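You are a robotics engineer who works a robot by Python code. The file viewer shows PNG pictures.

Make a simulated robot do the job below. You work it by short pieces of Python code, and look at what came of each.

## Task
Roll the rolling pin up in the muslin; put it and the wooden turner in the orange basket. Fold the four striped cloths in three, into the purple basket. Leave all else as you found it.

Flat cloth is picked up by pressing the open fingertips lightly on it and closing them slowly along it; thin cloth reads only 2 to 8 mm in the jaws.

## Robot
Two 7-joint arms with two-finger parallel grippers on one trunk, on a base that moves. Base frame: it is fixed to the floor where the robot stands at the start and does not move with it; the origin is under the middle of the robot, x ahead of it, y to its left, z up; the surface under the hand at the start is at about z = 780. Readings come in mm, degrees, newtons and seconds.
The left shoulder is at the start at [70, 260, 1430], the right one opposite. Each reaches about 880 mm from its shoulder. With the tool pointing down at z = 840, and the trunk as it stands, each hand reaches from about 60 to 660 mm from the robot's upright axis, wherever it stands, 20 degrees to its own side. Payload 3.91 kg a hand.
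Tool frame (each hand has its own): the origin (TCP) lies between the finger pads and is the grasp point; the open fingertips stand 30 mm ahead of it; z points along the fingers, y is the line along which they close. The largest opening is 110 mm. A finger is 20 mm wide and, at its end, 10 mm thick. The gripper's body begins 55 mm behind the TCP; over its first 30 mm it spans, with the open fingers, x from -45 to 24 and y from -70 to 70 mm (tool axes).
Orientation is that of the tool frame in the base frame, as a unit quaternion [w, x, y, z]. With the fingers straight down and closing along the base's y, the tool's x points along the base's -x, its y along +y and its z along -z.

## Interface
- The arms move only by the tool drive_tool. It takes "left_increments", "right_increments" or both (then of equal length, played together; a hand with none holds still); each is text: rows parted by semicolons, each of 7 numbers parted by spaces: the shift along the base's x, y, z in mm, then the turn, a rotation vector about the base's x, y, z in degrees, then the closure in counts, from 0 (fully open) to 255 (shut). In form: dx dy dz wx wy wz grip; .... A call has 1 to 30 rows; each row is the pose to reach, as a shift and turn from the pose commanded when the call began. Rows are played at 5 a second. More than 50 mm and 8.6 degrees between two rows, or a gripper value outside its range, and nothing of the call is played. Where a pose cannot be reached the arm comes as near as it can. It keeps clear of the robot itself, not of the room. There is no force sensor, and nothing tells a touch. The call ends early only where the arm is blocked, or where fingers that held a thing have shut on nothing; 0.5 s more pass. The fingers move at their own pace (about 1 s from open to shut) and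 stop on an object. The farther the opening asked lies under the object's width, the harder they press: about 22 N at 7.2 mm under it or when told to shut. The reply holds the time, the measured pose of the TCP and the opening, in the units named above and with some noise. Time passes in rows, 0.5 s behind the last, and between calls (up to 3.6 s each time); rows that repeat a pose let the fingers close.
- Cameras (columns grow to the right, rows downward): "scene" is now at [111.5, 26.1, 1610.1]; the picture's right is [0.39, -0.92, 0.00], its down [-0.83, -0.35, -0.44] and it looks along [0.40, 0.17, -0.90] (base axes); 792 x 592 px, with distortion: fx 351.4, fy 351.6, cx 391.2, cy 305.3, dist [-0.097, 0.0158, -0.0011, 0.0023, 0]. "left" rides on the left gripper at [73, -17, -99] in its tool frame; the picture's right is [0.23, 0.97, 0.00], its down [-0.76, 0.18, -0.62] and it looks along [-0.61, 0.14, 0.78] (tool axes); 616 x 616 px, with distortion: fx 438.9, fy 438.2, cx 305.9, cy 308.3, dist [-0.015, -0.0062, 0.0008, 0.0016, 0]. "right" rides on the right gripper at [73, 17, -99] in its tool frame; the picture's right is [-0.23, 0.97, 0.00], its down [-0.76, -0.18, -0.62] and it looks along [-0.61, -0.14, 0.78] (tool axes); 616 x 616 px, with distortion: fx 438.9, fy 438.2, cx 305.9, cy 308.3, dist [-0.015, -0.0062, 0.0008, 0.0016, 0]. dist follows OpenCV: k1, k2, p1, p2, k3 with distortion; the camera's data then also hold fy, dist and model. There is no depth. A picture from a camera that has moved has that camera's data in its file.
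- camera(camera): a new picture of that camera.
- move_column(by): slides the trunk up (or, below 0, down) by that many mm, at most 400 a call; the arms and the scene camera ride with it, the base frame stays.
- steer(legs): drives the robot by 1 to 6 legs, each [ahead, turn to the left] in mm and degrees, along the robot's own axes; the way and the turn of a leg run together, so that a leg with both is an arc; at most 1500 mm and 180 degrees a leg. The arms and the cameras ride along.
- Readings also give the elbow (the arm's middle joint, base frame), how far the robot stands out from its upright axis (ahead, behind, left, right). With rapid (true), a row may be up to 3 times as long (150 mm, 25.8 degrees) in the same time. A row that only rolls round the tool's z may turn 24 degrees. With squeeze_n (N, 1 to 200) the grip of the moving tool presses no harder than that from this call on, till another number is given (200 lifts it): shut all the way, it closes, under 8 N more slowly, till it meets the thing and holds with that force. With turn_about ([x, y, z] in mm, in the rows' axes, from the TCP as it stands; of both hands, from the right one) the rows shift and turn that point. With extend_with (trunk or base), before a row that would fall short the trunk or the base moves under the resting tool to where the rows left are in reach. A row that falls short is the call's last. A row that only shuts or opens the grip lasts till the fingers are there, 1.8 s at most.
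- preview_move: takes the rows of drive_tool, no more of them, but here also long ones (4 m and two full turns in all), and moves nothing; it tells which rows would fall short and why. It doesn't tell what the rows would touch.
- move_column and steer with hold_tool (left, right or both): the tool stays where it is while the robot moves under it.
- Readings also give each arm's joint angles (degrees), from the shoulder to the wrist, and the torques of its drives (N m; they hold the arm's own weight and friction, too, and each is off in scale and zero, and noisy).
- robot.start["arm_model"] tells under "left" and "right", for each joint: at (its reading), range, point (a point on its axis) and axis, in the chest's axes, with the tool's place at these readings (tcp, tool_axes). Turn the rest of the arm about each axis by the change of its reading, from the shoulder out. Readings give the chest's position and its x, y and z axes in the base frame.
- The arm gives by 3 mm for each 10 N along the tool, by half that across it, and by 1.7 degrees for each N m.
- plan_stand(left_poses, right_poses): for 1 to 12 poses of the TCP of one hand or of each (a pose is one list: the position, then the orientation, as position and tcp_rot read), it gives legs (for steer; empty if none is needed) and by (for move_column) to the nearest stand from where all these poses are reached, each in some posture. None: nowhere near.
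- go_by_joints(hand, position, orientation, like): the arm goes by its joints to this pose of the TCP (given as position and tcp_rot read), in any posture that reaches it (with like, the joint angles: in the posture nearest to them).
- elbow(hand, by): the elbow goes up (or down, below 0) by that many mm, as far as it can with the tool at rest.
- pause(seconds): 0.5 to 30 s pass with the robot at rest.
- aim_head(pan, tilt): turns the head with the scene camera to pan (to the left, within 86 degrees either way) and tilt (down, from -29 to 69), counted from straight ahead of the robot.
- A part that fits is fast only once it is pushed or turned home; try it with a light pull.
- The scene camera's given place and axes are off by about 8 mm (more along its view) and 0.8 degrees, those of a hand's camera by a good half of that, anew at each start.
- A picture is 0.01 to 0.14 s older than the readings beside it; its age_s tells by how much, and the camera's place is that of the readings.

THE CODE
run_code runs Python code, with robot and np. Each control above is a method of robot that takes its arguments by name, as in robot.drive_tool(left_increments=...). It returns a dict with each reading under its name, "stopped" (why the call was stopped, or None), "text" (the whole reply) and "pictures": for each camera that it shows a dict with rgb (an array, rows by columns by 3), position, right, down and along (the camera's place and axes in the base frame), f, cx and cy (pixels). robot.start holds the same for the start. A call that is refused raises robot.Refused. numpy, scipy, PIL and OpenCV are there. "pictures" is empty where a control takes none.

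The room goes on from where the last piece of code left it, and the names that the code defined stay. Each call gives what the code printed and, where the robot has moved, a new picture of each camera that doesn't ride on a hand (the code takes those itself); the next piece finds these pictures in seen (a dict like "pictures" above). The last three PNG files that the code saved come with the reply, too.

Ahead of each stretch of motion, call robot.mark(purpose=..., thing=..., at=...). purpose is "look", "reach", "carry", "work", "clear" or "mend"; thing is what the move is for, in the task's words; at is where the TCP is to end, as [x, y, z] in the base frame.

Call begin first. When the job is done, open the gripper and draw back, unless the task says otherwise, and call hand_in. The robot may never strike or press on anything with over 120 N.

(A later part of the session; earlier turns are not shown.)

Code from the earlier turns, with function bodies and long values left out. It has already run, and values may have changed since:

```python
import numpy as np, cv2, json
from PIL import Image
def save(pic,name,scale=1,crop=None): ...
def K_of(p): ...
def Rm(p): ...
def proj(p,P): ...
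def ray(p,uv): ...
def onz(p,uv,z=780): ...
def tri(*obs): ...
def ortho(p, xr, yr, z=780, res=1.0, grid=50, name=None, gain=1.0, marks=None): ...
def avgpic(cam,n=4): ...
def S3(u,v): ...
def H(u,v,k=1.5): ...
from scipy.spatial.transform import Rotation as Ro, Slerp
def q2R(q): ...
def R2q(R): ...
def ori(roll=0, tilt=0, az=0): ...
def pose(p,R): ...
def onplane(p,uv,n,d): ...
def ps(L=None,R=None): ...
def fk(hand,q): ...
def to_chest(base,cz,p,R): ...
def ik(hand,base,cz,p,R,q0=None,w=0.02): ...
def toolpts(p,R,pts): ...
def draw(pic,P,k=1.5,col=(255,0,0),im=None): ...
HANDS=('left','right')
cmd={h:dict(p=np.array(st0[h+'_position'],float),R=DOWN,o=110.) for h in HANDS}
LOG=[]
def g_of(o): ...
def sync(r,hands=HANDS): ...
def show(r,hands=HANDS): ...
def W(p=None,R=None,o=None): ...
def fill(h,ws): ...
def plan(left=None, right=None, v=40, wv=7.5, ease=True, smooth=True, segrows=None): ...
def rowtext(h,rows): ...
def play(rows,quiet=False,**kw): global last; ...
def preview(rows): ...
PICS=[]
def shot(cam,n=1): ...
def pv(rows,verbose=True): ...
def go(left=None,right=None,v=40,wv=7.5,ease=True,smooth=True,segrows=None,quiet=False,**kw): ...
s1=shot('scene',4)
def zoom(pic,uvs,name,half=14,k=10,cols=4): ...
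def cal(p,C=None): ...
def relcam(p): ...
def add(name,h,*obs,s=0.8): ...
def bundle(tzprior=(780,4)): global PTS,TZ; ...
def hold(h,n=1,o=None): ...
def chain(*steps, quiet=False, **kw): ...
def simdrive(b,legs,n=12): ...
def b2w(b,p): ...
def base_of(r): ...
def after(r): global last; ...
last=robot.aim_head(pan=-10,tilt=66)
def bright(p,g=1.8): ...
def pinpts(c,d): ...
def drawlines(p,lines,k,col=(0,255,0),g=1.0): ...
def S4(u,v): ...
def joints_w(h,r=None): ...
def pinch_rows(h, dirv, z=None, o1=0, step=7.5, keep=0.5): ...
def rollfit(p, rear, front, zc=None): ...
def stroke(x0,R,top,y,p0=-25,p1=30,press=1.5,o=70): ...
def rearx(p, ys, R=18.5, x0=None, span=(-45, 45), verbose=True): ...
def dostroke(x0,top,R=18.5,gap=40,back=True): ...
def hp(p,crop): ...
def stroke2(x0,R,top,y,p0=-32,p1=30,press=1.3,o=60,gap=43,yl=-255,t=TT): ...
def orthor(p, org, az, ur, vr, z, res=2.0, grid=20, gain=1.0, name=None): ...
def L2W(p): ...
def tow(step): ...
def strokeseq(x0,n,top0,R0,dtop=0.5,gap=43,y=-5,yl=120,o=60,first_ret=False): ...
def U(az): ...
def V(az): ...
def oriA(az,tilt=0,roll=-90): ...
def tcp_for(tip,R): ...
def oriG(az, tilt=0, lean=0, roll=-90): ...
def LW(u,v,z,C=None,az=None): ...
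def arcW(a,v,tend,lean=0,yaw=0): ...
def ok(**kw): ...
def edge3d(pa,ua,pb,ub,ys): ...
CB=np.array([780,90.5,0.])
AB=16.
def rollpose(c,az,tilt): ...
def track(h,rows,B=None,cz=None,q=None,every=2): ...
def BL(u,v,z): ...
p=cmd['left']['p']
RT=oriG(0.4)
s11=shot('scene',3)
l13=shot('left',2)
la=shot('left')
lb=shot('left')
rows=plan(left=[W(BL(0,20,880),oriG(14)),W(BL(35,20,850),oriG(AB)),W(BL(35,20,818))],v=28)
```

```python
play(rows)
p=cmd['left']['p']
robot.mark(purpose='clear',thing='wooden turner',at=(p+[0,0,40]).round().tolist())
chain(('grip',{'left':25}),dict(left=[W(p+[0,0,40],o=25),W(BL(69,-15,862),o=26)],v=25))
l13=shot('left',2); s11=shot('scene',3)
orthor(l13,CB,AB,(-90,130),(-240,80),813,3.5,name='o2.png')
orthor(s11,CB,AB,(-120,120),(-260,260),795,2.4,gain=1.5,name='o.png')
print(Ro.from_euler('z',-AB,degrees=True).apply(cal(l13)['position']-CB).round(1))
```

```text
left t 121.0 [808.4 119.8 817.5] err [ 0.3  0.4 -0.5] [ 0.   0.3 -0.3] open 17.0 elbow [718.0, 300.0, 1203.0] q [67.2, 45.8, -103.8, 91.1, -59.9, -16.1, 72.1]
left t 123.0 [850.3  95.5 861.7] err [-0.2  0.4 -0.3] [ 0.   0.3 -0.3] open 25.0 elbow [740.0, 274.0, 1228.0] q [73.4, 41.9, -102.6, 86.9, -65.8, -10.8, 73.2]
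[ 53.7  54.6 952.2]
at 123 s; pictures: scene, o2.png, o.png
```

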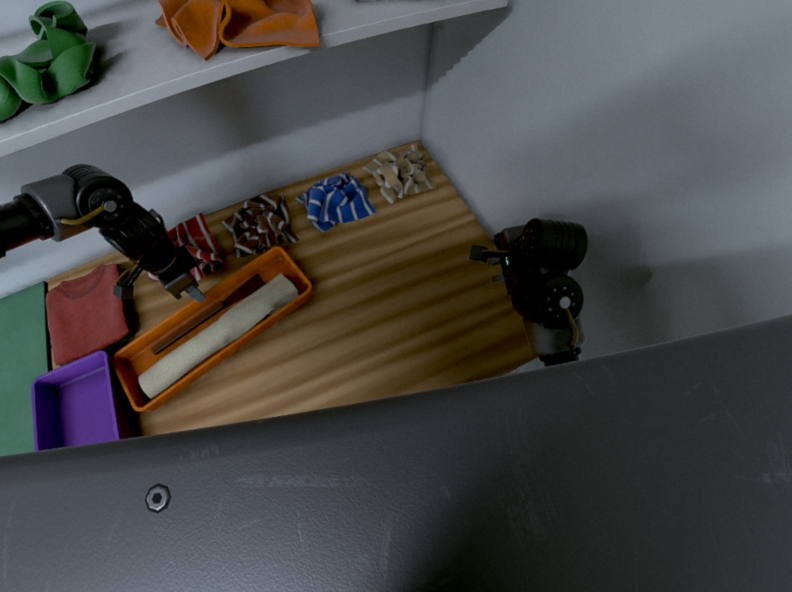

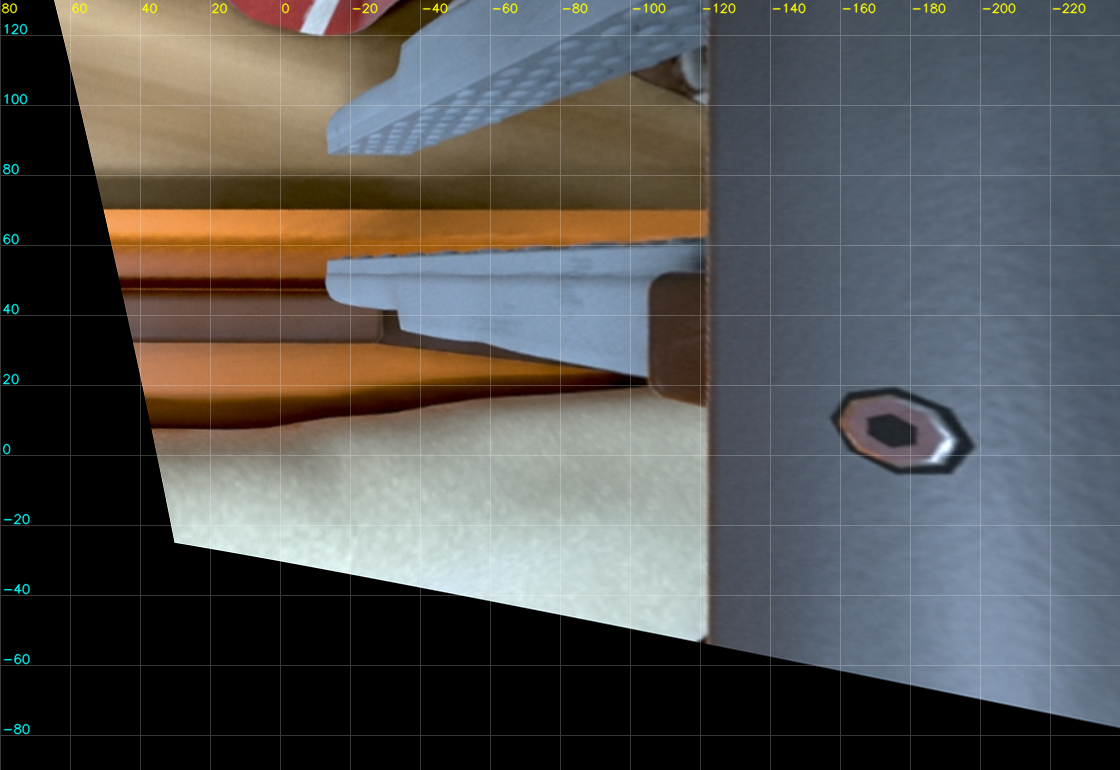

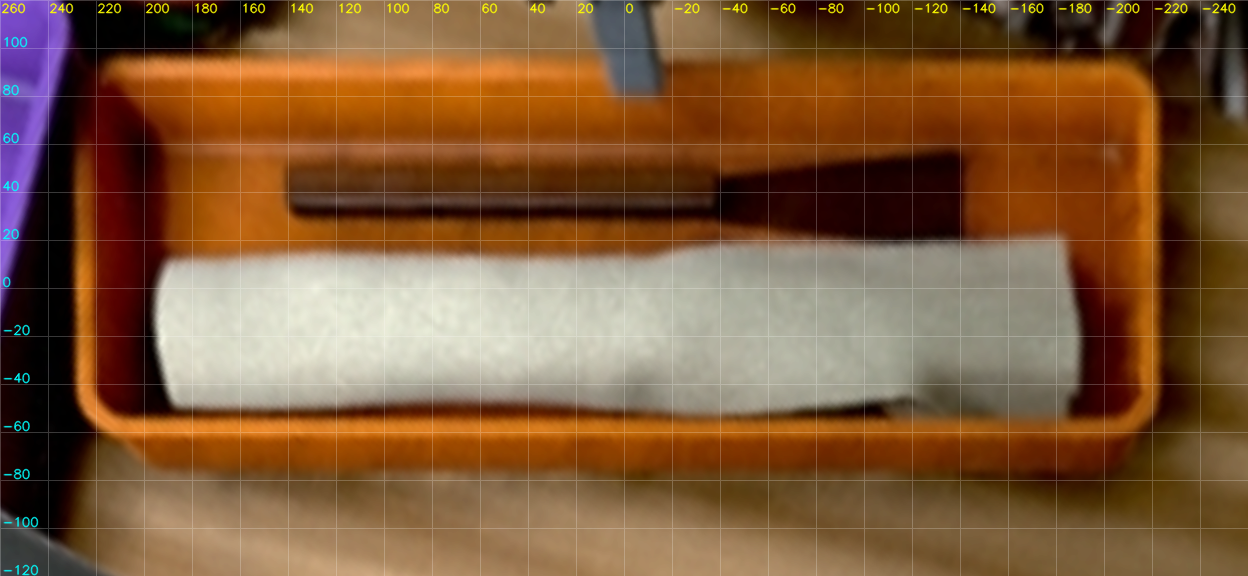

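```python
CB0=np.array([705,68,0.]); AB0=3.5; CBn=CB-6*U(AB)
gB=BL(63,-22,838); rel=np.array([69,-22])
robot.mark(purpose='mend',thing='orange basket',at=LW(69,-22,838,CB0,AB0).round().tolist())
chain(dict(left=[W(gB,o=28)],v=20),('grip',{'left':0}),('wait',1),squeeze_n=12)
assert last['left_opening']>3
go(left=[W(LW(69,-22,838,(CB0+CBn)/2,(AB+AB0)/2),oriG((AB+AB0)/2)),W(LW(69,-22,838,CB0,AB0),oriG(AB0))],v=10,wv=2)
s11=shot('scene',3); l13=shot('left',2)
orthor(s11,CB0,AB0,(-120,120),(-260,260),823,2.4,gain=1.5,name='o.png')
orthor(s1,CB0,AB0,(-120,120),(-260,260),823,2.4,gain=1.5,name='o2.png')
```

```text
left t 125.8 [846.5  87.2 838.1] err [-0.1  0.5  0.1] [ 0.   0.3 -0.1] open 2.9 elbow [740.0, 264.0, 1212.0] q [70.7, 40.1, -102.8, 84.4, -63.5, -12.0, 72.5]
Traceback (most recent call last):
  File "code68", line 6, in <module>
    assert last['left_opening']>3
           ^^^^^^^^^^^^^^^^^^^^^^
AssertionError
at 126 s; pictures: scene
```

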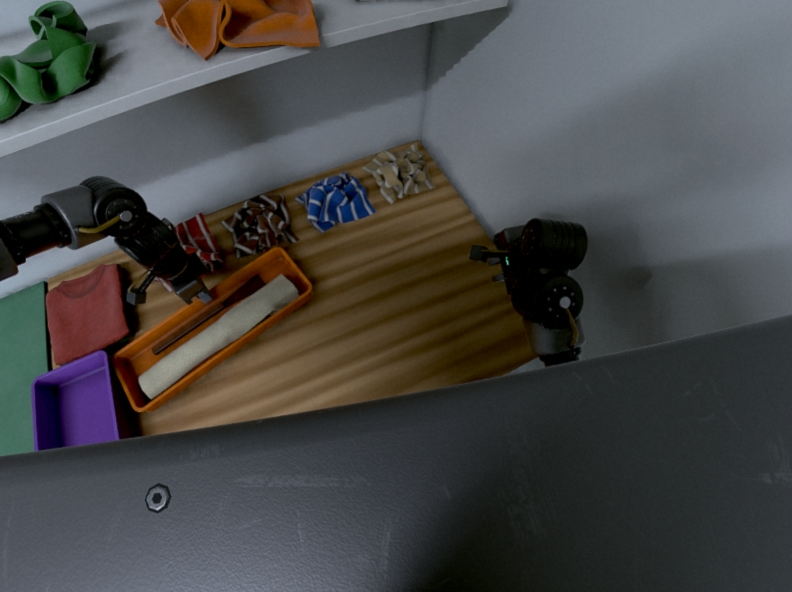

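```python
go(left=[W(LW(69,-22,838,(CB0+CBn)/2,(AB+AB0)/2),oriG((AB+AB0)/2)),W(LW(69,-22,838,CB0,AB0),oriG(AB0))],v=10,wv=2)
s11=shot('scene',3); l13=shot('left',2)
a=orthor(s11,CB0,AB0,(-110,110),(-260,260),821,2.2,gain=1.5)
b_=orthor(s1,CB0,AB0,(-110,110),(-260,260),821,2.2,gain=1.5)
Image.fromarray(np.vstack([a,b_])).save('o.png')
```

```text
left t 128.2 [774.6  50.4 837.5] err [-0.6  0.1 -0.5] [ 0.2  0.  -0. ] open 2.9 elbow [738.0, 260.0, 1202.0] q [68.9, 39.2, -103.8, 99.8, -65.6, -20.6, 75.1]
at 128 s; pictures: scene, o.png
```

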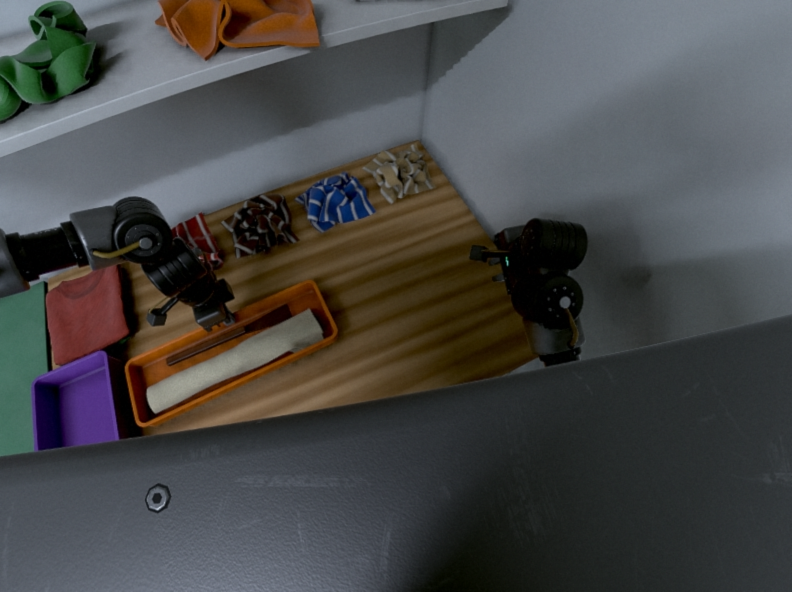

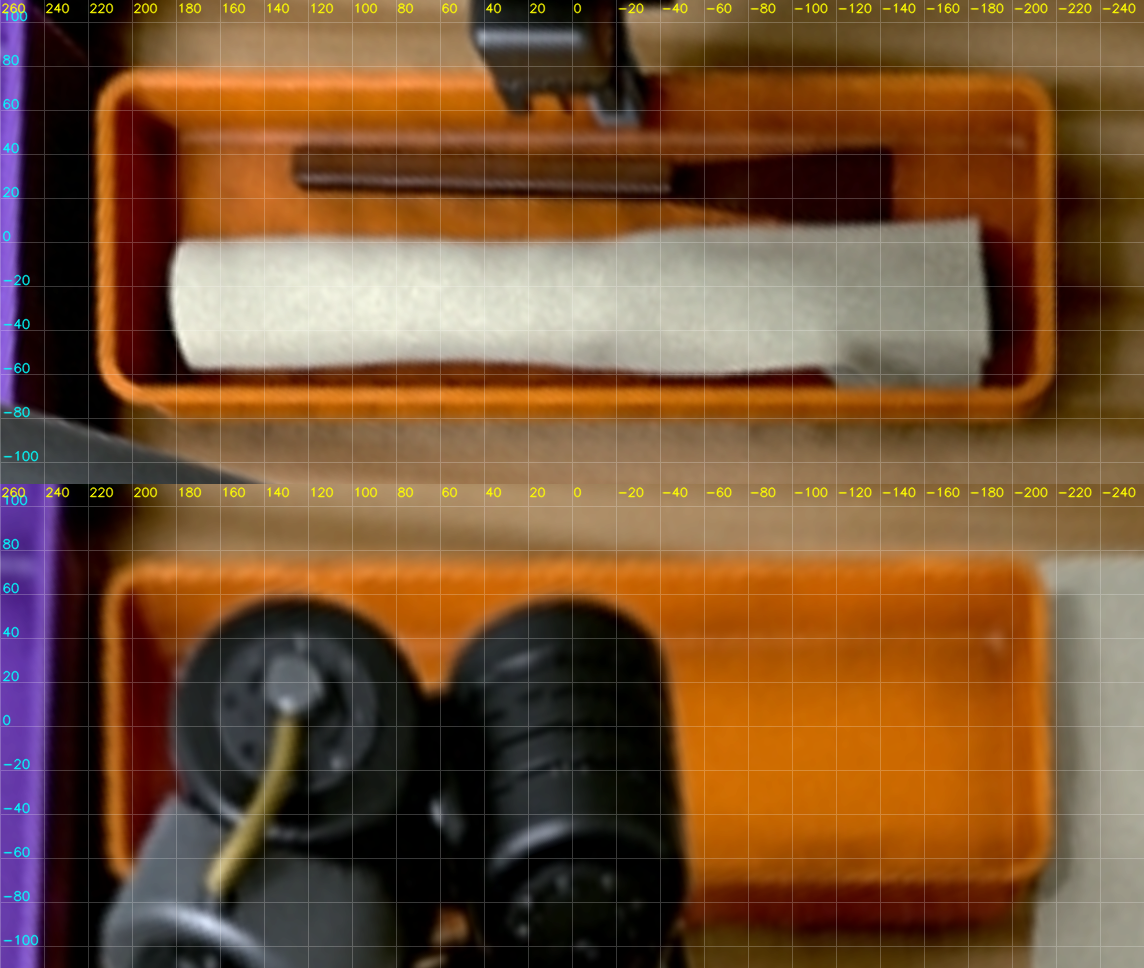

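```python
p=cmd['left']['p']
robot.mark(purpose='clear',thing='orange basket',at=(p+[0,0,45]).round().tolist())
chain(('grip',{'left':24}),dict(left=[W(p+[0,0,45])],v=25),squeeze_n=200)
s12=avgpic('scene',16); s12['cam']='scene'; PICS.append(s12)
a=ortho(cal(s12),(890,1140),(-580,-150),790,3.4,gain=1.7,grid=50); Image.fromarray(a).save('o.png')
best=[p for p in PICS if p['cam']=='scene'][13]
a=ortho(cal(best),(890,1140),(-170,260),790,3.4,gain=1.7,grid=50); Image.fromarray(a).save('o2.png')
```

```text
left t 129.7 [774.6  50.7 882.6] err [-0.6  0.4 -0.4] [ 0.2  0.  -0. ] open 23.9 elbow [744.0, 267.0, 1231.0] q [74.5, 40.7, -103.7, 106.3, -70.3, -17.8, 80.9]
at 130 s; pictures: scene, o.png, o2.png
```

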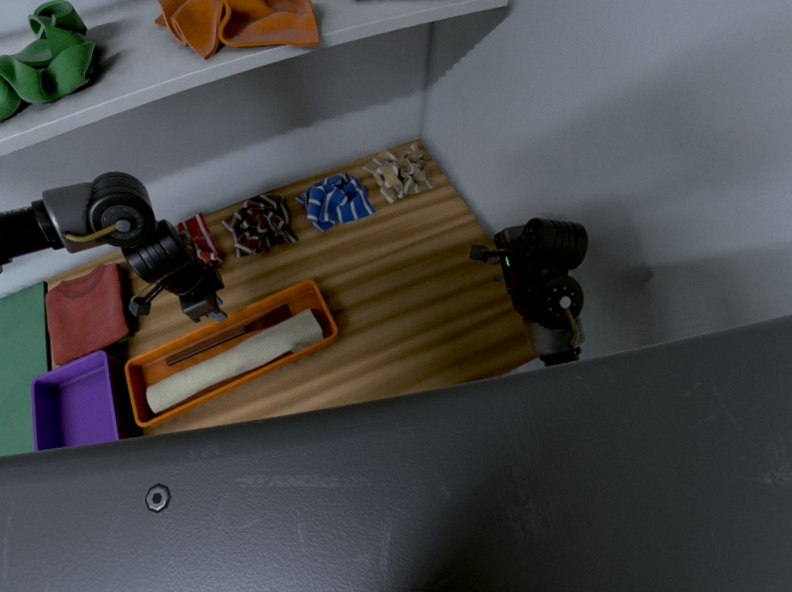

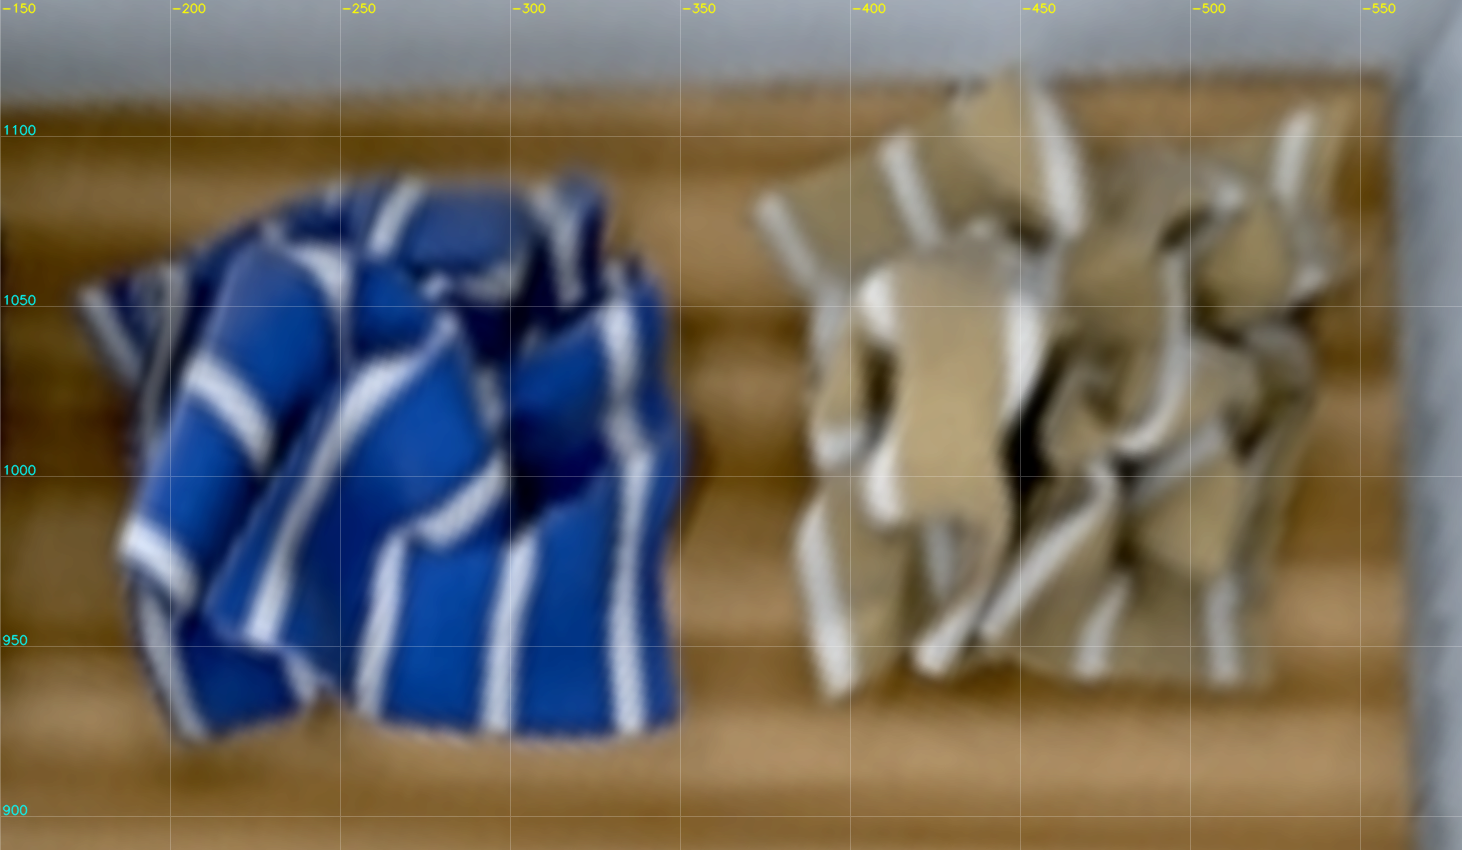

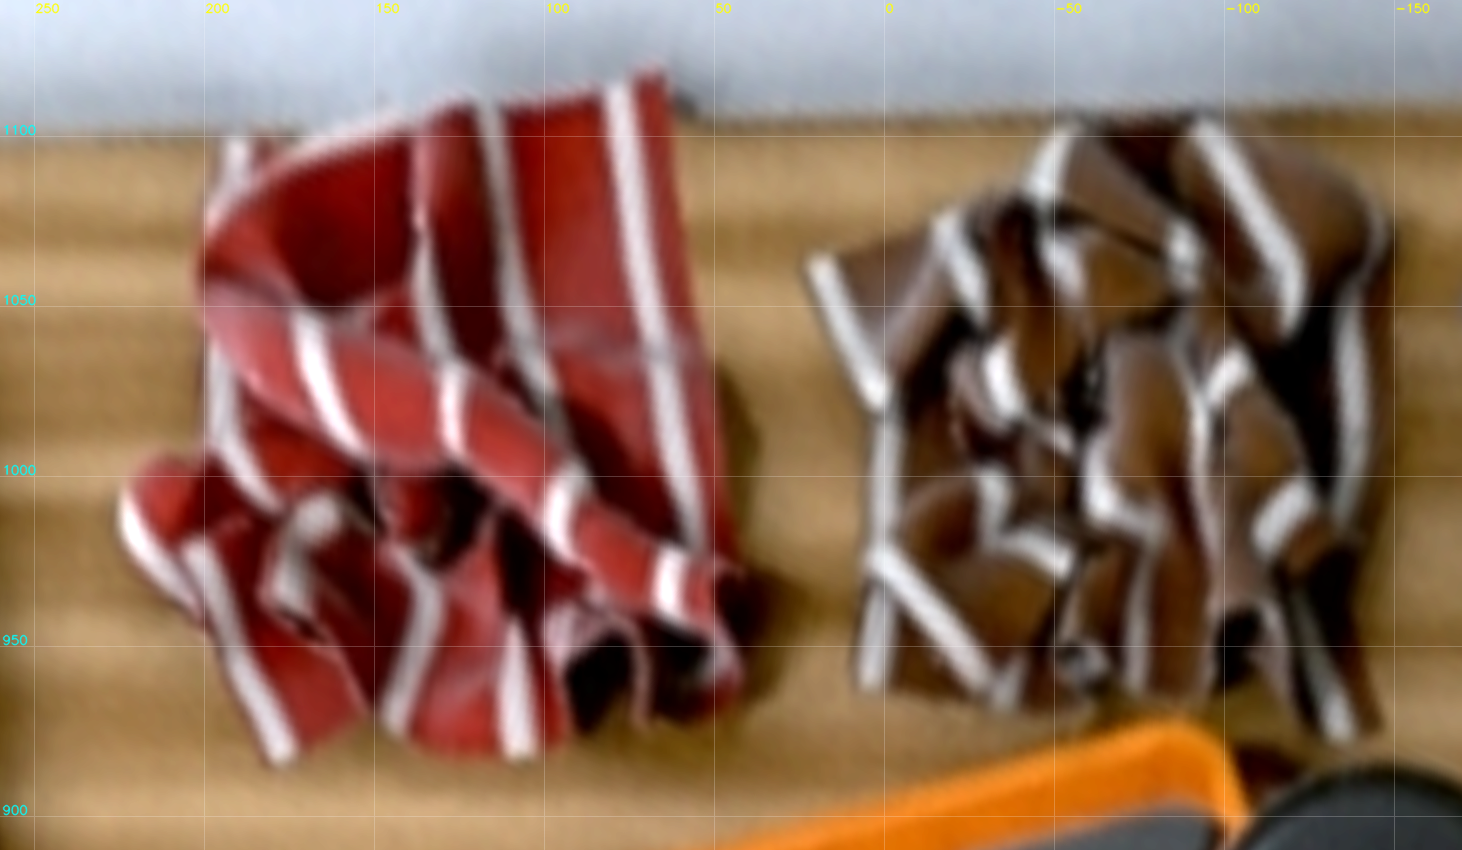

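```python
def oriT(az,tilt,lean=0): return oriG(az,tilt,lean,roll=0)   # closing across az, fingers leaning toward az
def corner_tcp(c,R):
    # TCP so that the lower edge of the fingertips lies at c
    s=1 if R.apply([1,0,0])[2]<0 else -1
    return np.array(c,float)-R.apply([10*s,0,30])
RR=oriT(5,32); RL=oriT(-35,32)
gR=corner_tcp([937,-330,781],RR); gL=corner_tcp([940,-220,781],RL)
hR=gR-RR.apply([0,0,55]); hL=gL-RL.apply([0,0,95])+[0,25,0]
print(gR,gL,hR,hL)
rows=plan(left=[W([790,-40,895],oriG(-8,14,0,-55),32),W(hL,RL,34)],right=[W([760,-420,885],oriG(0,28,0,-45),30),W(hR,RR,34)],v=35)
pv(rows); track('left',rows['left'],every=3); track('right',rows['right'],every=3)
```

```text
[ 929.61112733 -330.6464426   811.74063553] [ 933.92426986 -215.74572795  811.74063553] [ 900.57647545 -333.18664548  858.38328082] [ 892.68624724 -161.87055366  892.30520466]
16 rows: every row is in reach
0 [775.  47. 884.] [  74.   41. -103.  107.  -70.  -19.   82.] 0.0 [ 745.  266. 1231.]
3 [778.  16. 891.] [  74.   38. -103.  109.  -70.  -25.   96.] 0.0 [ 751.  247. 1228.]
6 [785. -21. 894.] [  74.   32. -102.  109.  -72.  -31.  110.] 0.0 [ 760.  214. 1221.]
9 [801. -64. 895.] [  72.   29. -100.  106.  -69.  -36.  119.] 0.0 [ 762.  193. 1210.]
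12 [ 845. -115.  894.] [ 69.  27. -96.  98. -57. -38. 118.] 0.0 [ 759.  181. 1193.]
15 [ 893. -162.  892.] [ 67.  23. -94.  87. -45. -38. 115.] 0.0 [ 758.  155. 1180.]
0 [ 627. -486.  896.] [  -3.    5.   -6.  125.   20. -101.   72.] 0.0 [ 288. -423.  942.]
3 [ 679. -462.  893.] [  1.   2.  -7. 118.  15. -95.  57.] 0.0 [ 322. -408.  943.]
6 [ 733. -434.  888.] [  6.  -3.  -7. 110.   7. -90.  41.] 0.0 [ 360. -385.  948.]
9 [ 790. -403.  881.] [ 12.  -4.  -9.  99.  -1. -83.  31.] 0.0 [ 401. -382.  958.]
12 [ 850. -366.  870.] [ 20.  -4. -15.  86.  -8. -75.  23.] 0.0 [ 449. -395.  977.]
15 [ 901. -333.  858.] [ 29.  -4. -22.  71. -11. -66.  16.] 0.0 [ 496. -399. 1004.]
at 130 s; pictures: scene
```

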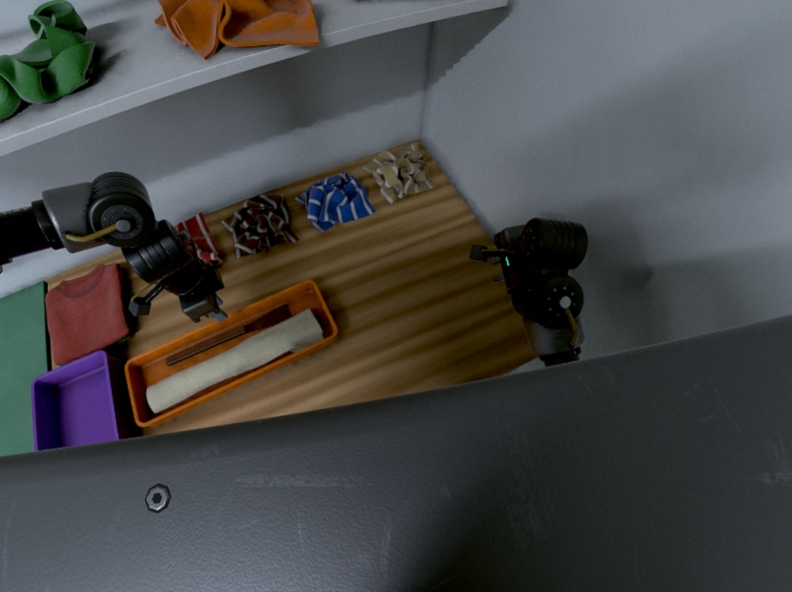

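```python
robot.mark(purpose='reach',thing='blue striped cloth',at=gR.round().tolist())
play(rows)
keep={h:dict(cmd[h]) for h in HANDS}
after(robot.elbow(hand='left',by=-170))
for h in HANDS: cmd[h]=keep[h]
lb1=shot('left',3); rb1=shot('right',3); sb1=shot('scene',3)
save(lb1,'l.png',1.6); save(bright(rb1,1.3),'r.png',1.6)
```

```text
left t 133.6 [ 892.3 -161.7  892.1] err [-0.4  0.2 -0.2] [ 0.2  0.1 -0.1] open 33.9 elbow [759.0, 154.0, 1183.0] q [67.9, 22.8, -94.8, 86.9, -45.0, -37.6, 115.9]
right t 133.6 [ 900.4 -333.2  858.5] err [-0.2 -0.   0.1] [ 0.1  0.  -0.2] open 34.1 elbow [496.0, -399.0, 1005.0] q [28.7, -4.2, -21.7, 70.6, -10.9, -66.4, 16.1]
None base [ 278.3 -120.   -13.4] 1320.7 [279.8, -118.2, -13.4] out [690.0, 280.0, 390.0, 320.0]
left t 135.5 [ 892.  -162.3  891.9] err [0. 0. 0.] [0. 0. 0.] open 33.9 elbow [637.0, 118.0, 1019.0] q [32.4, 10.5, -29.2, 85.0, -56.7, -65.7, 66.3]
right t 135.5 [ 900.3 -333.5  858.5] err [0. 0. 0.] [0. 0. 0.] open 34.1 elbow [496.0, -399.0, 1004.0] q [28.7, -4.2, -21.7, 70.6, -10.9, -66.5, 16.1]
at 135 s; pictures: scene, l.png, r.png
```

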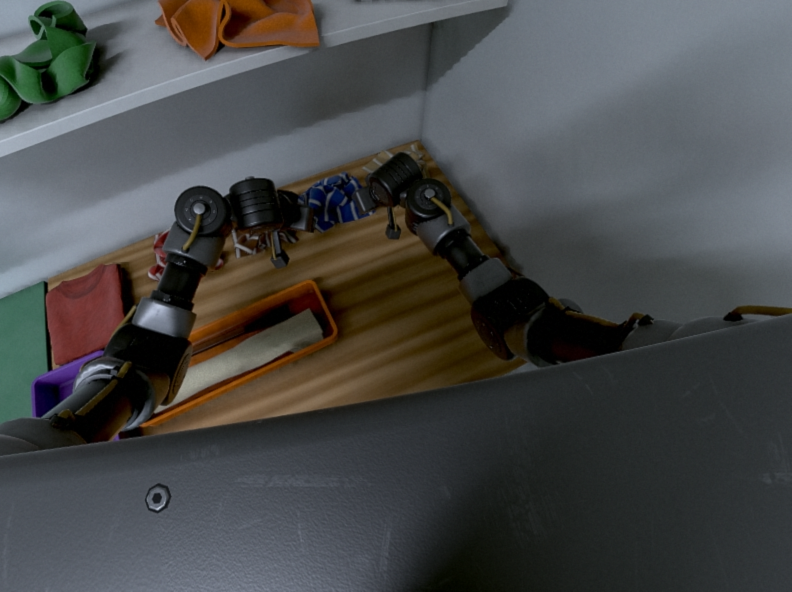

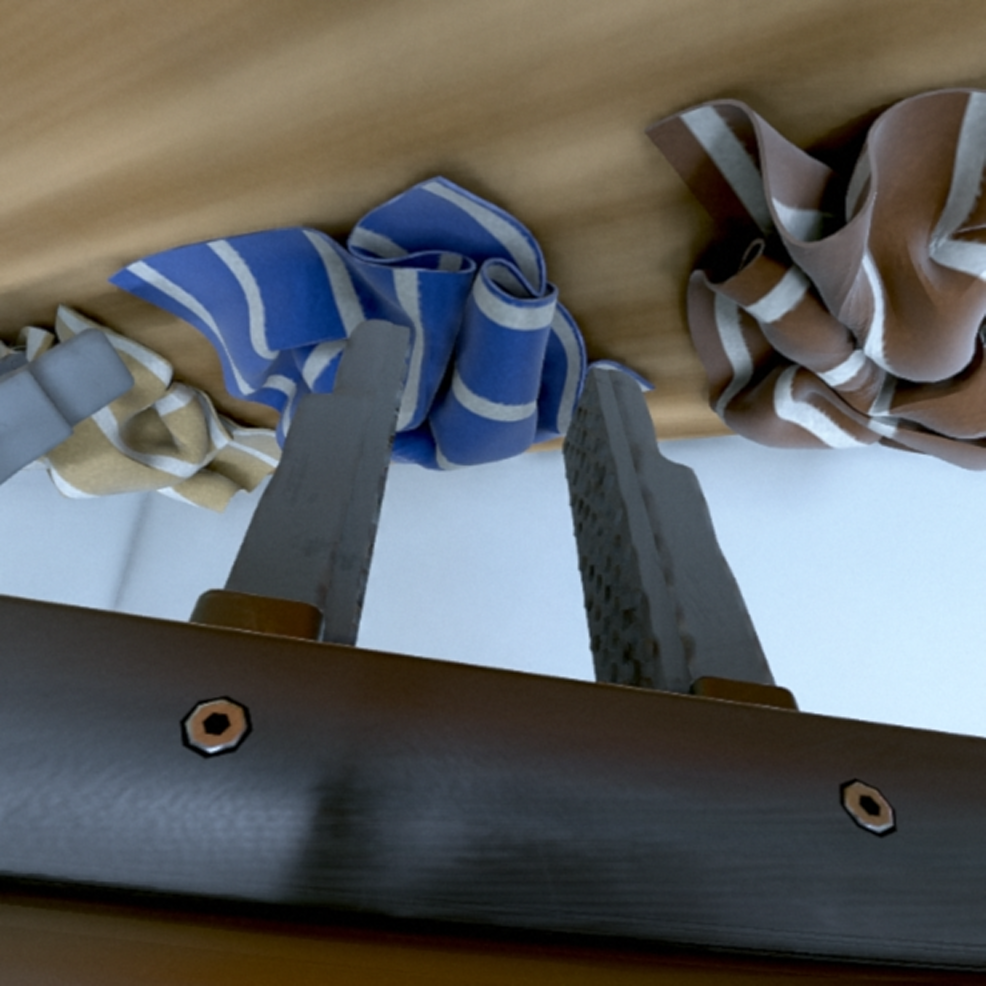

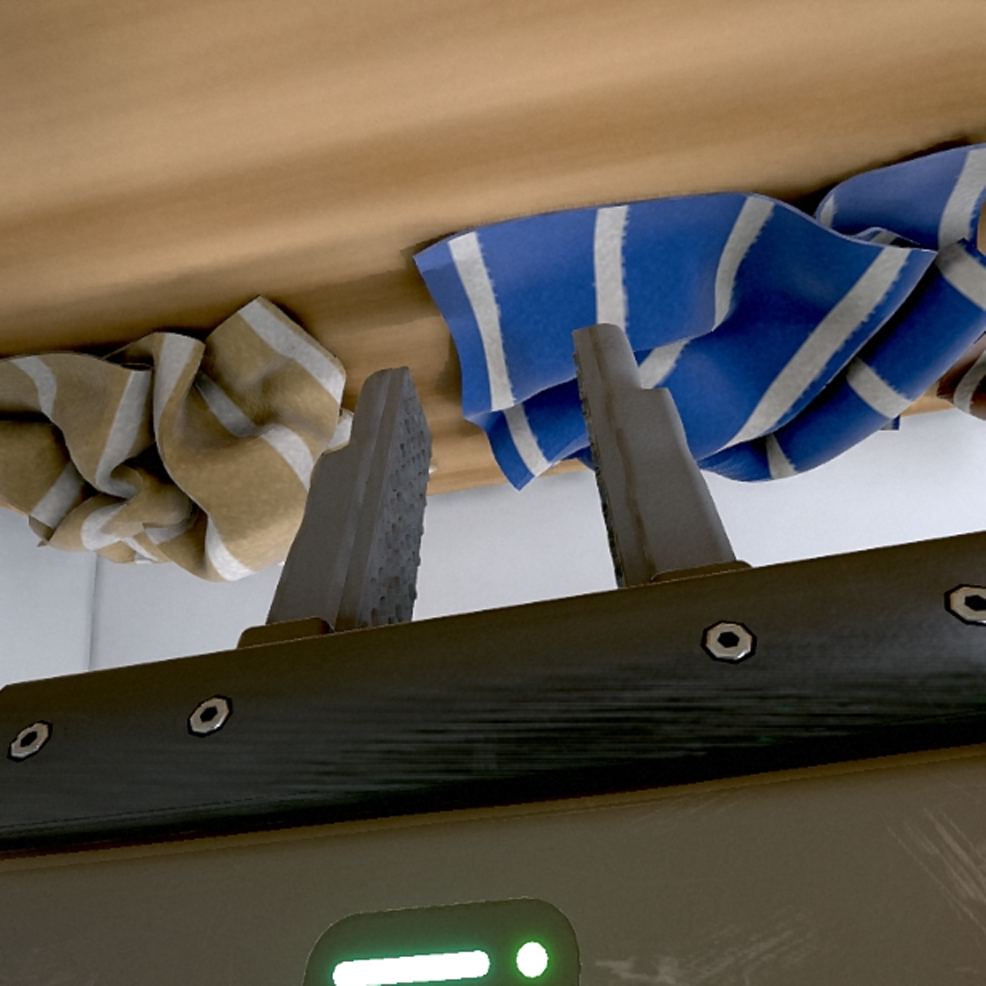

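```python
def K6(u,v): return H(u,v,1.6)
cl,cr=cal(lb1),cal(rb1)
for nm,a,b in (('cornerR',(110,281),(414,257)),('s1',(134,264),(462,235)),('s2',(215,241),(611,206)),('s3',(312,231),(760,196)),('s4',(405,270),(897,247)),('beigeL',(59,306),(260,296)),('s1 in',(275,385),(502,409)),('s2 in',(268,355),(614,330))):
    print(nm,tri((cl,K6(*a)),(cr,K6(*b))))
print(onz(cl,[K6(440,177)],781),onz(cl,[K6(440,177)],786),onz(cl,[K6(645,131)],781))
a=ortho(cl,(890,1030),(-380,-110),782,4,grid=20); b_=ortho(cr,(890,1030),(-440,-170),782,4,grid=20,gain=1.3)
Image.fromarray(np.vstack([a,b_])).save('o.png')
c2=cal(s12); print(tri((cl,K6(440,177)),(c2,proj(c2,[922,-203,790])[0])))
```

```text
cornerR (array([ 927.9, -349.3,  785.8]), [0.4, 0.4])
s1 (array([ 926.7, -336.2,  782.3]), [0.1, 0.1])
s2 (array([ 927.9, -297.5,  780.4]), [0.1, 0.1])
s3 (array([ 932.6, -259. ,  781.6]), [0.3, 0.3])
s4 (array([ 941.3, -225.6,  797.7]), [0.3, 0.3])
beigeL (array([ 937. , -394.2,  782.2]), [0.5, 0.5])
s1 in (array([1006.1, -334.5,  791.2]), [1.9, 1.9])
s2 in (array([ 962.5, -298.4,  800.1]), [4.1, 4.1])
[[ 925.95217937 -207.93462351  781.        ]] [[ 921.67671245 -204.83504534  786.        ]] [[ 928.17847687 -149.65440262  781.        ]]
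(array([ 920.8, -203.2,  789.2]), [1.4, 1.4])
at 135 s; pictures: o.png
```

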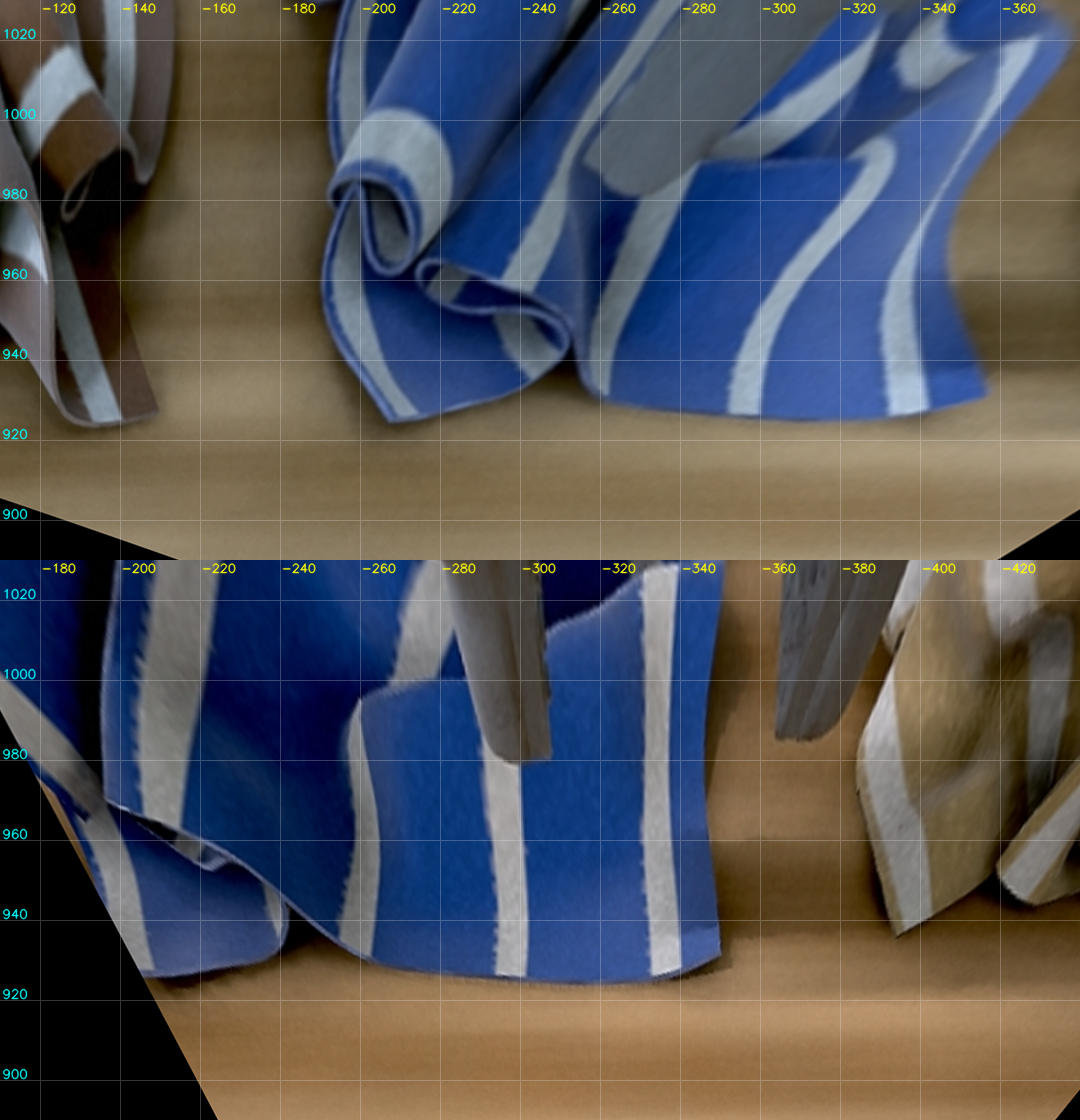

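```python
def close_rows(h,o1=0,step=7,shift=None):
    c=cmd[h]; o0=c['o']; n=int(np.ceil((o0-o1)/step)); shift=np.zeros(3) if shift is None else np.array(shift,float)
    return [dict(p=c['p']+shift*i/n,R=c['R'],o=o0+(o1-o0)*i/n) for i in range(1,n+1)]
RR=oriT(3,32); gR=corner_tcp([936,-325,778],RR)
robot.mark(purpose='reach',thing='blue striped cloth',at=gR.round().tolist())
go(right=[W(gR+[-6,0,14],RR,35),W(gR)],v=22,segrows=[1.6,1.4])
chain(('rows',{'right':close_rows('right')}),('wait',2))
ra=shot('right')
assert last['right_opening']>1.5
robot.mark(purpose='work',thing='blue striped cloth',at=[895,-385,835])
go(right=[W(gR+[-8,-14,20]),W(gR+[-30,-58,24])],v=20)
lb2=shot('left',2); rb2=shot('right',2)
Image.fromarray(np.hstack([bright(ra,1.3),bright(rb2,1.3)])).save('r.png'); save(lb2,'l.png',1.6)
ortho(cal(lb2),(870,1010),(-380,-130),782,4,grid=20,name='o.png')
```

```text
right t 136.6 [ 928.5 -325.2  811.5] err [-0.1  0.2  2.8] [ 0.2 -0.2  0. ] open 34.1 elbow [528.0, -388.0, 1028.0] q [34.5, -6.6, -25.2, 51.3, -5.6, -53.3, 16.1]
right t 139.1 [ 929.4 -324.5  811.5] err [0.8 0.9 2.8] [-0.  -0.2 -0.4] open 2.3 elbow [528.0, -388.0, 1029.0] q [34.6, -6.8, -25.5, 51.2, -5.0, -53.4, 16.3]
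right t 140.6 [ 898.8 -383.2  832.6] err [ 0.2  0.2 -0.1] [-0.   0.2 -0.4] open 2.2 elbow [491.0, -419.0, 1002.0] q [28.5, -1.3, -17.7, 67.0, -12.8, -62.0, 15.3]
at 141 s; pictures: scene, r.png, l.png, o.png
```

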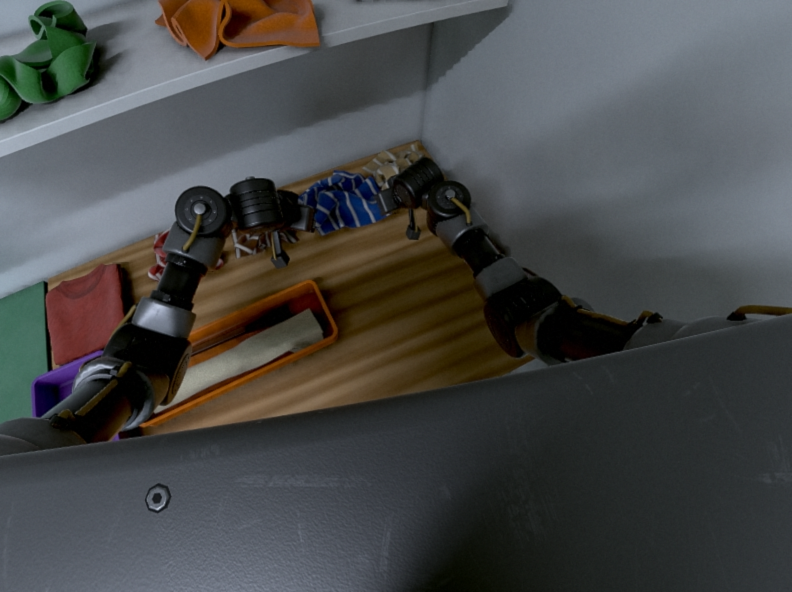

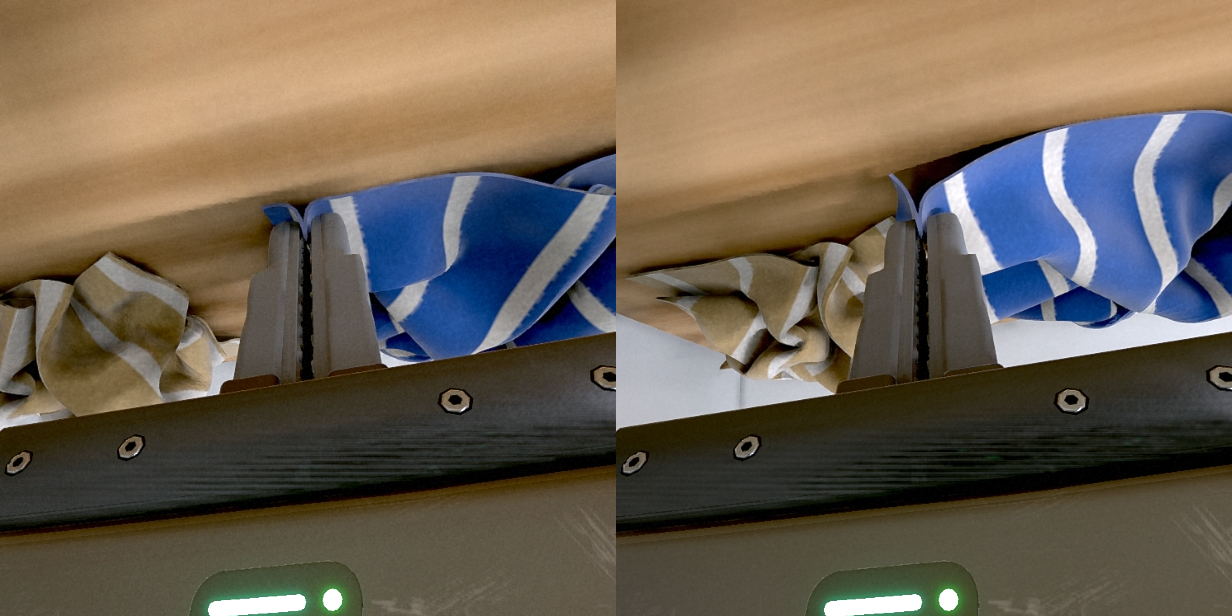

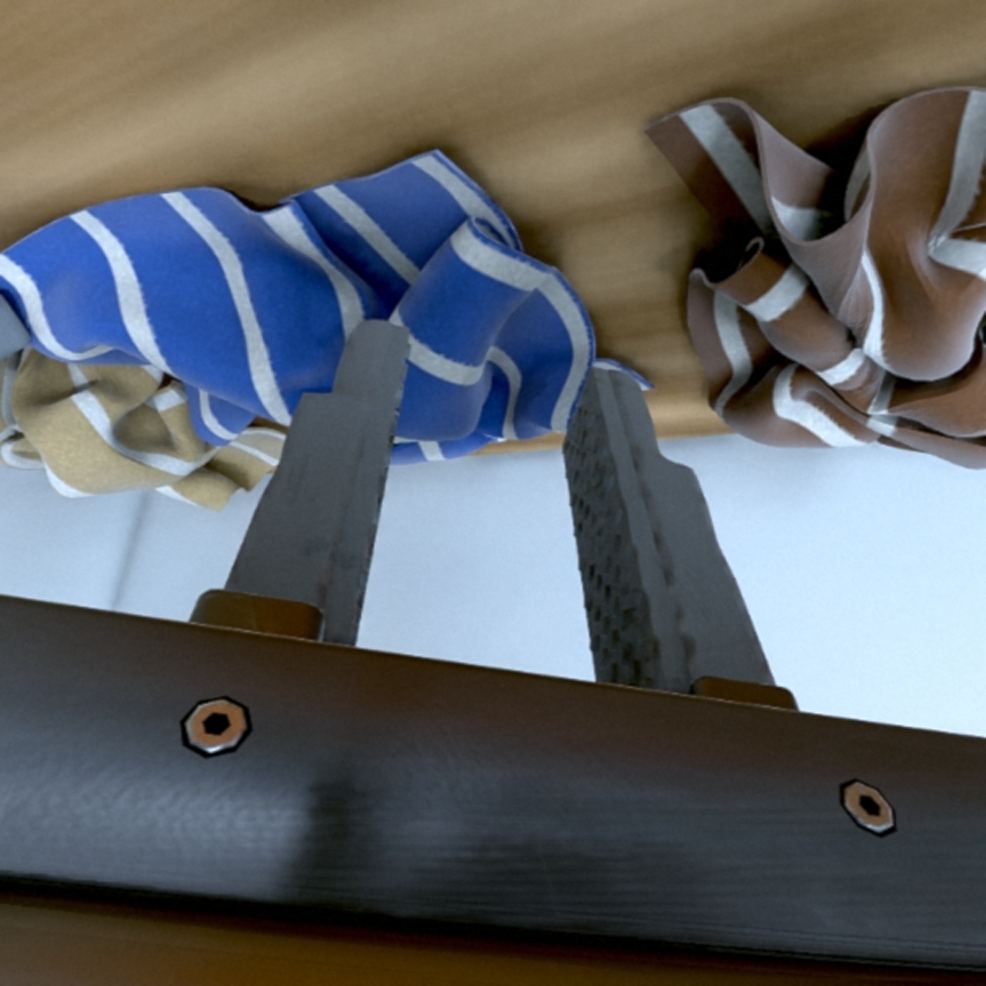

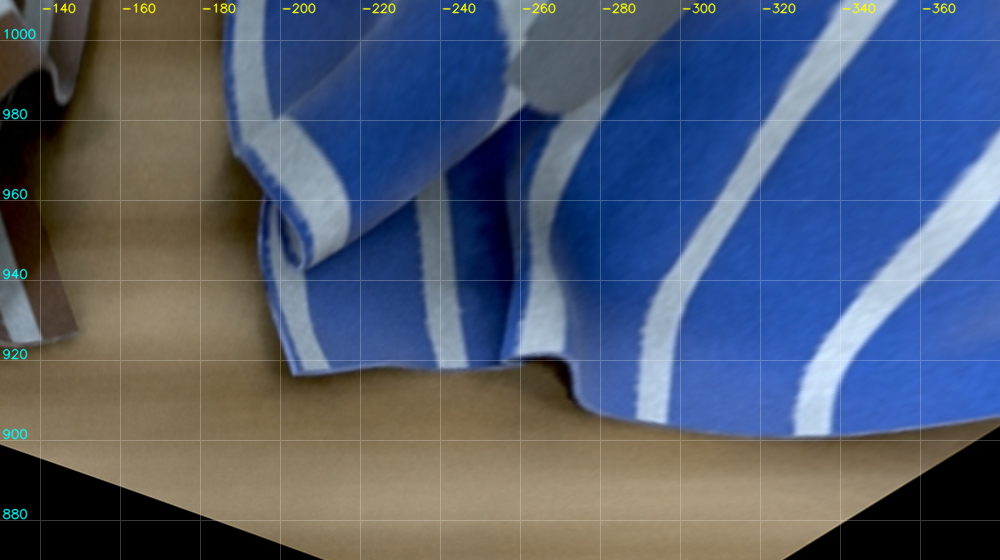

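```python
print(tri((cl,K6(495,262)),(cr,K6(965,240))))
RL=oriT(-14,34); gL=corner_tcp([926,-229,778],RL)
robot.mark(purpose='reach',thing='blue striped cloth',at=gL.round().tolist())
go(left=[W(gL+[-20,10,24],RL,34),W(gL+[-5,1,8]),W(gL)],v=25,wv=6,segrows=[None,1,1.2])
la=shot('left')
chain(('rows',{'left':close_rows('left')}),('wait',2))
lb=shot('left')
Image.fromarray(np.hstack([la['rgb'],lb['rgb']])).save('l.png')
```

```text
(array([ 952. , -200.7,  791.9]), [0.3, 0.3])
left t 142.3 [ 916.5 -227.3  811.6] err [-1.3 -0.4  3.1] [0.1 0.1 0.1] open 33.9 elbow [653.0, 52.0, 1039.0] q [39.5, 3.1, -57.0, 60.1, -13.0, -59.8, 67.6]
left t 149.8 [ 917.5 -226.7  811.6] err [-0.3  0.2  3.1] [-0.3 -0.3  0.2] open 6.2 elbow [653.0, 54.0, 1038.0] q [39.4, 3.3, -57.1, 60.5, -12.6, -59.6, 67.7]
at 150 s; pictures: scene, l.png
```

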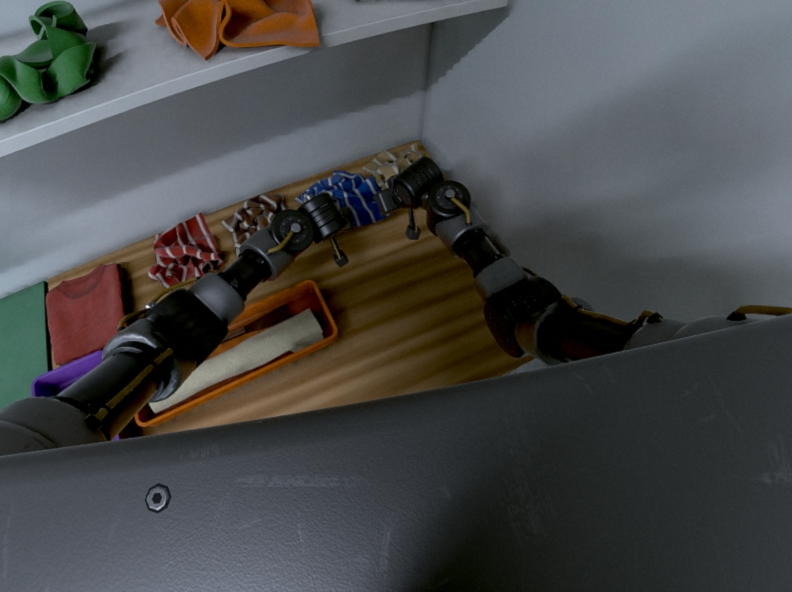

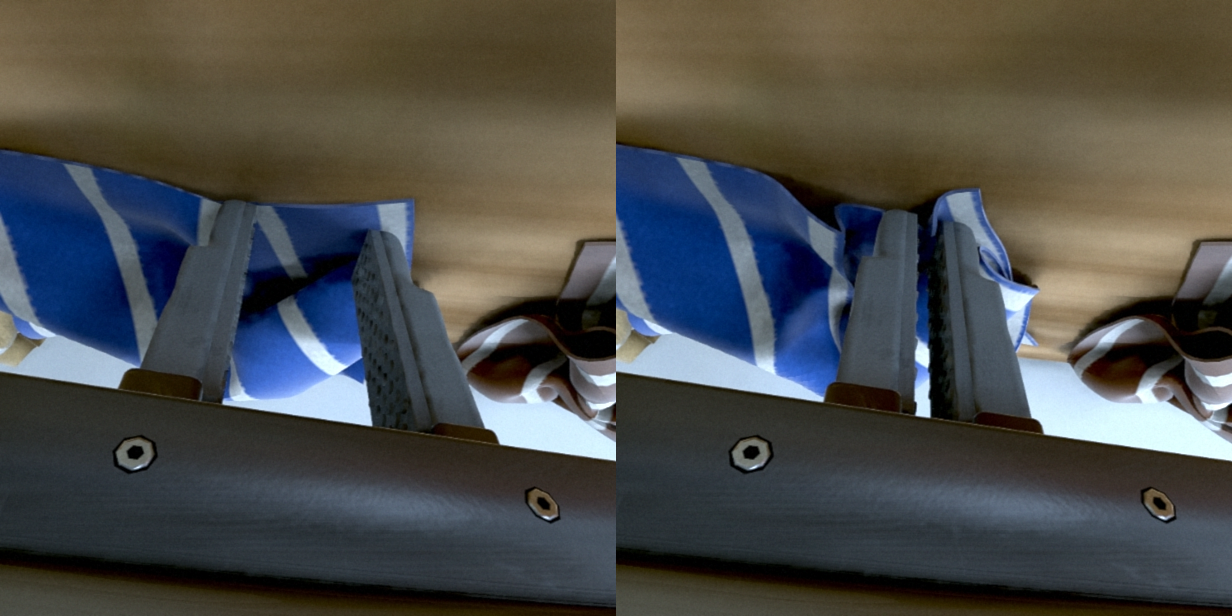

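```python
print(LOG[-1][:200])
pl,pr=cmd['left']['p'],cmd['right']['p']
robot.mark(purpose='carry',thing='blue striped cloth',at=[760,-260,1080])
go(left=[W(pl+[-15,0,25]),W([850,-235,880],oriT(-14,42))],right=[W(pr+[-10,-4,12]),W([835,-405,880],oriT(-5,42))],v=25)
lb2=shot('left',2); rb2=shot('right',2); sb=shot('scene',3)
Image.fromarray(np.hstack([lb2['rgb'],bright(rb2,1.3)])).save('l.png')
save(bright(sb,1.6),'s.png',5,(280,150,460,290))
```

```text
t: 149.8
left_position: [917.5, -226.7, 811.6]
left_tcp_rot: [0.293, 0.114, 0.949, -0.037]
left_opening: 6.2
left_joint angles: [39.4, 3.3, -57.1, 60.5, -12.6, -59.6, 67.7]
left_joint torques: [22.48,
left t 151.3 [ 849.3 -234.9  879.8] err [-0.7  0.1 -0.2] [-0.   0.4  0.1] open 1.8 elbow [653.0, 98.0, 1032.0] q [38.6, 10.2, -69.5, 87.3, -3.0, -76.2, 72.5]
right t 151.3 [ 834.9 -404.7  879.6] err [-0.1  0.3 -0.4] [-0.1  0.   0.1] open 2.2 elbow [407.0, -451.0, 966.0] q [16.2, 6.7, -23.9, 93.9, -1.5, -65.6, 19.2]
at 152 s; pictures: scene, l.png, s.png
```

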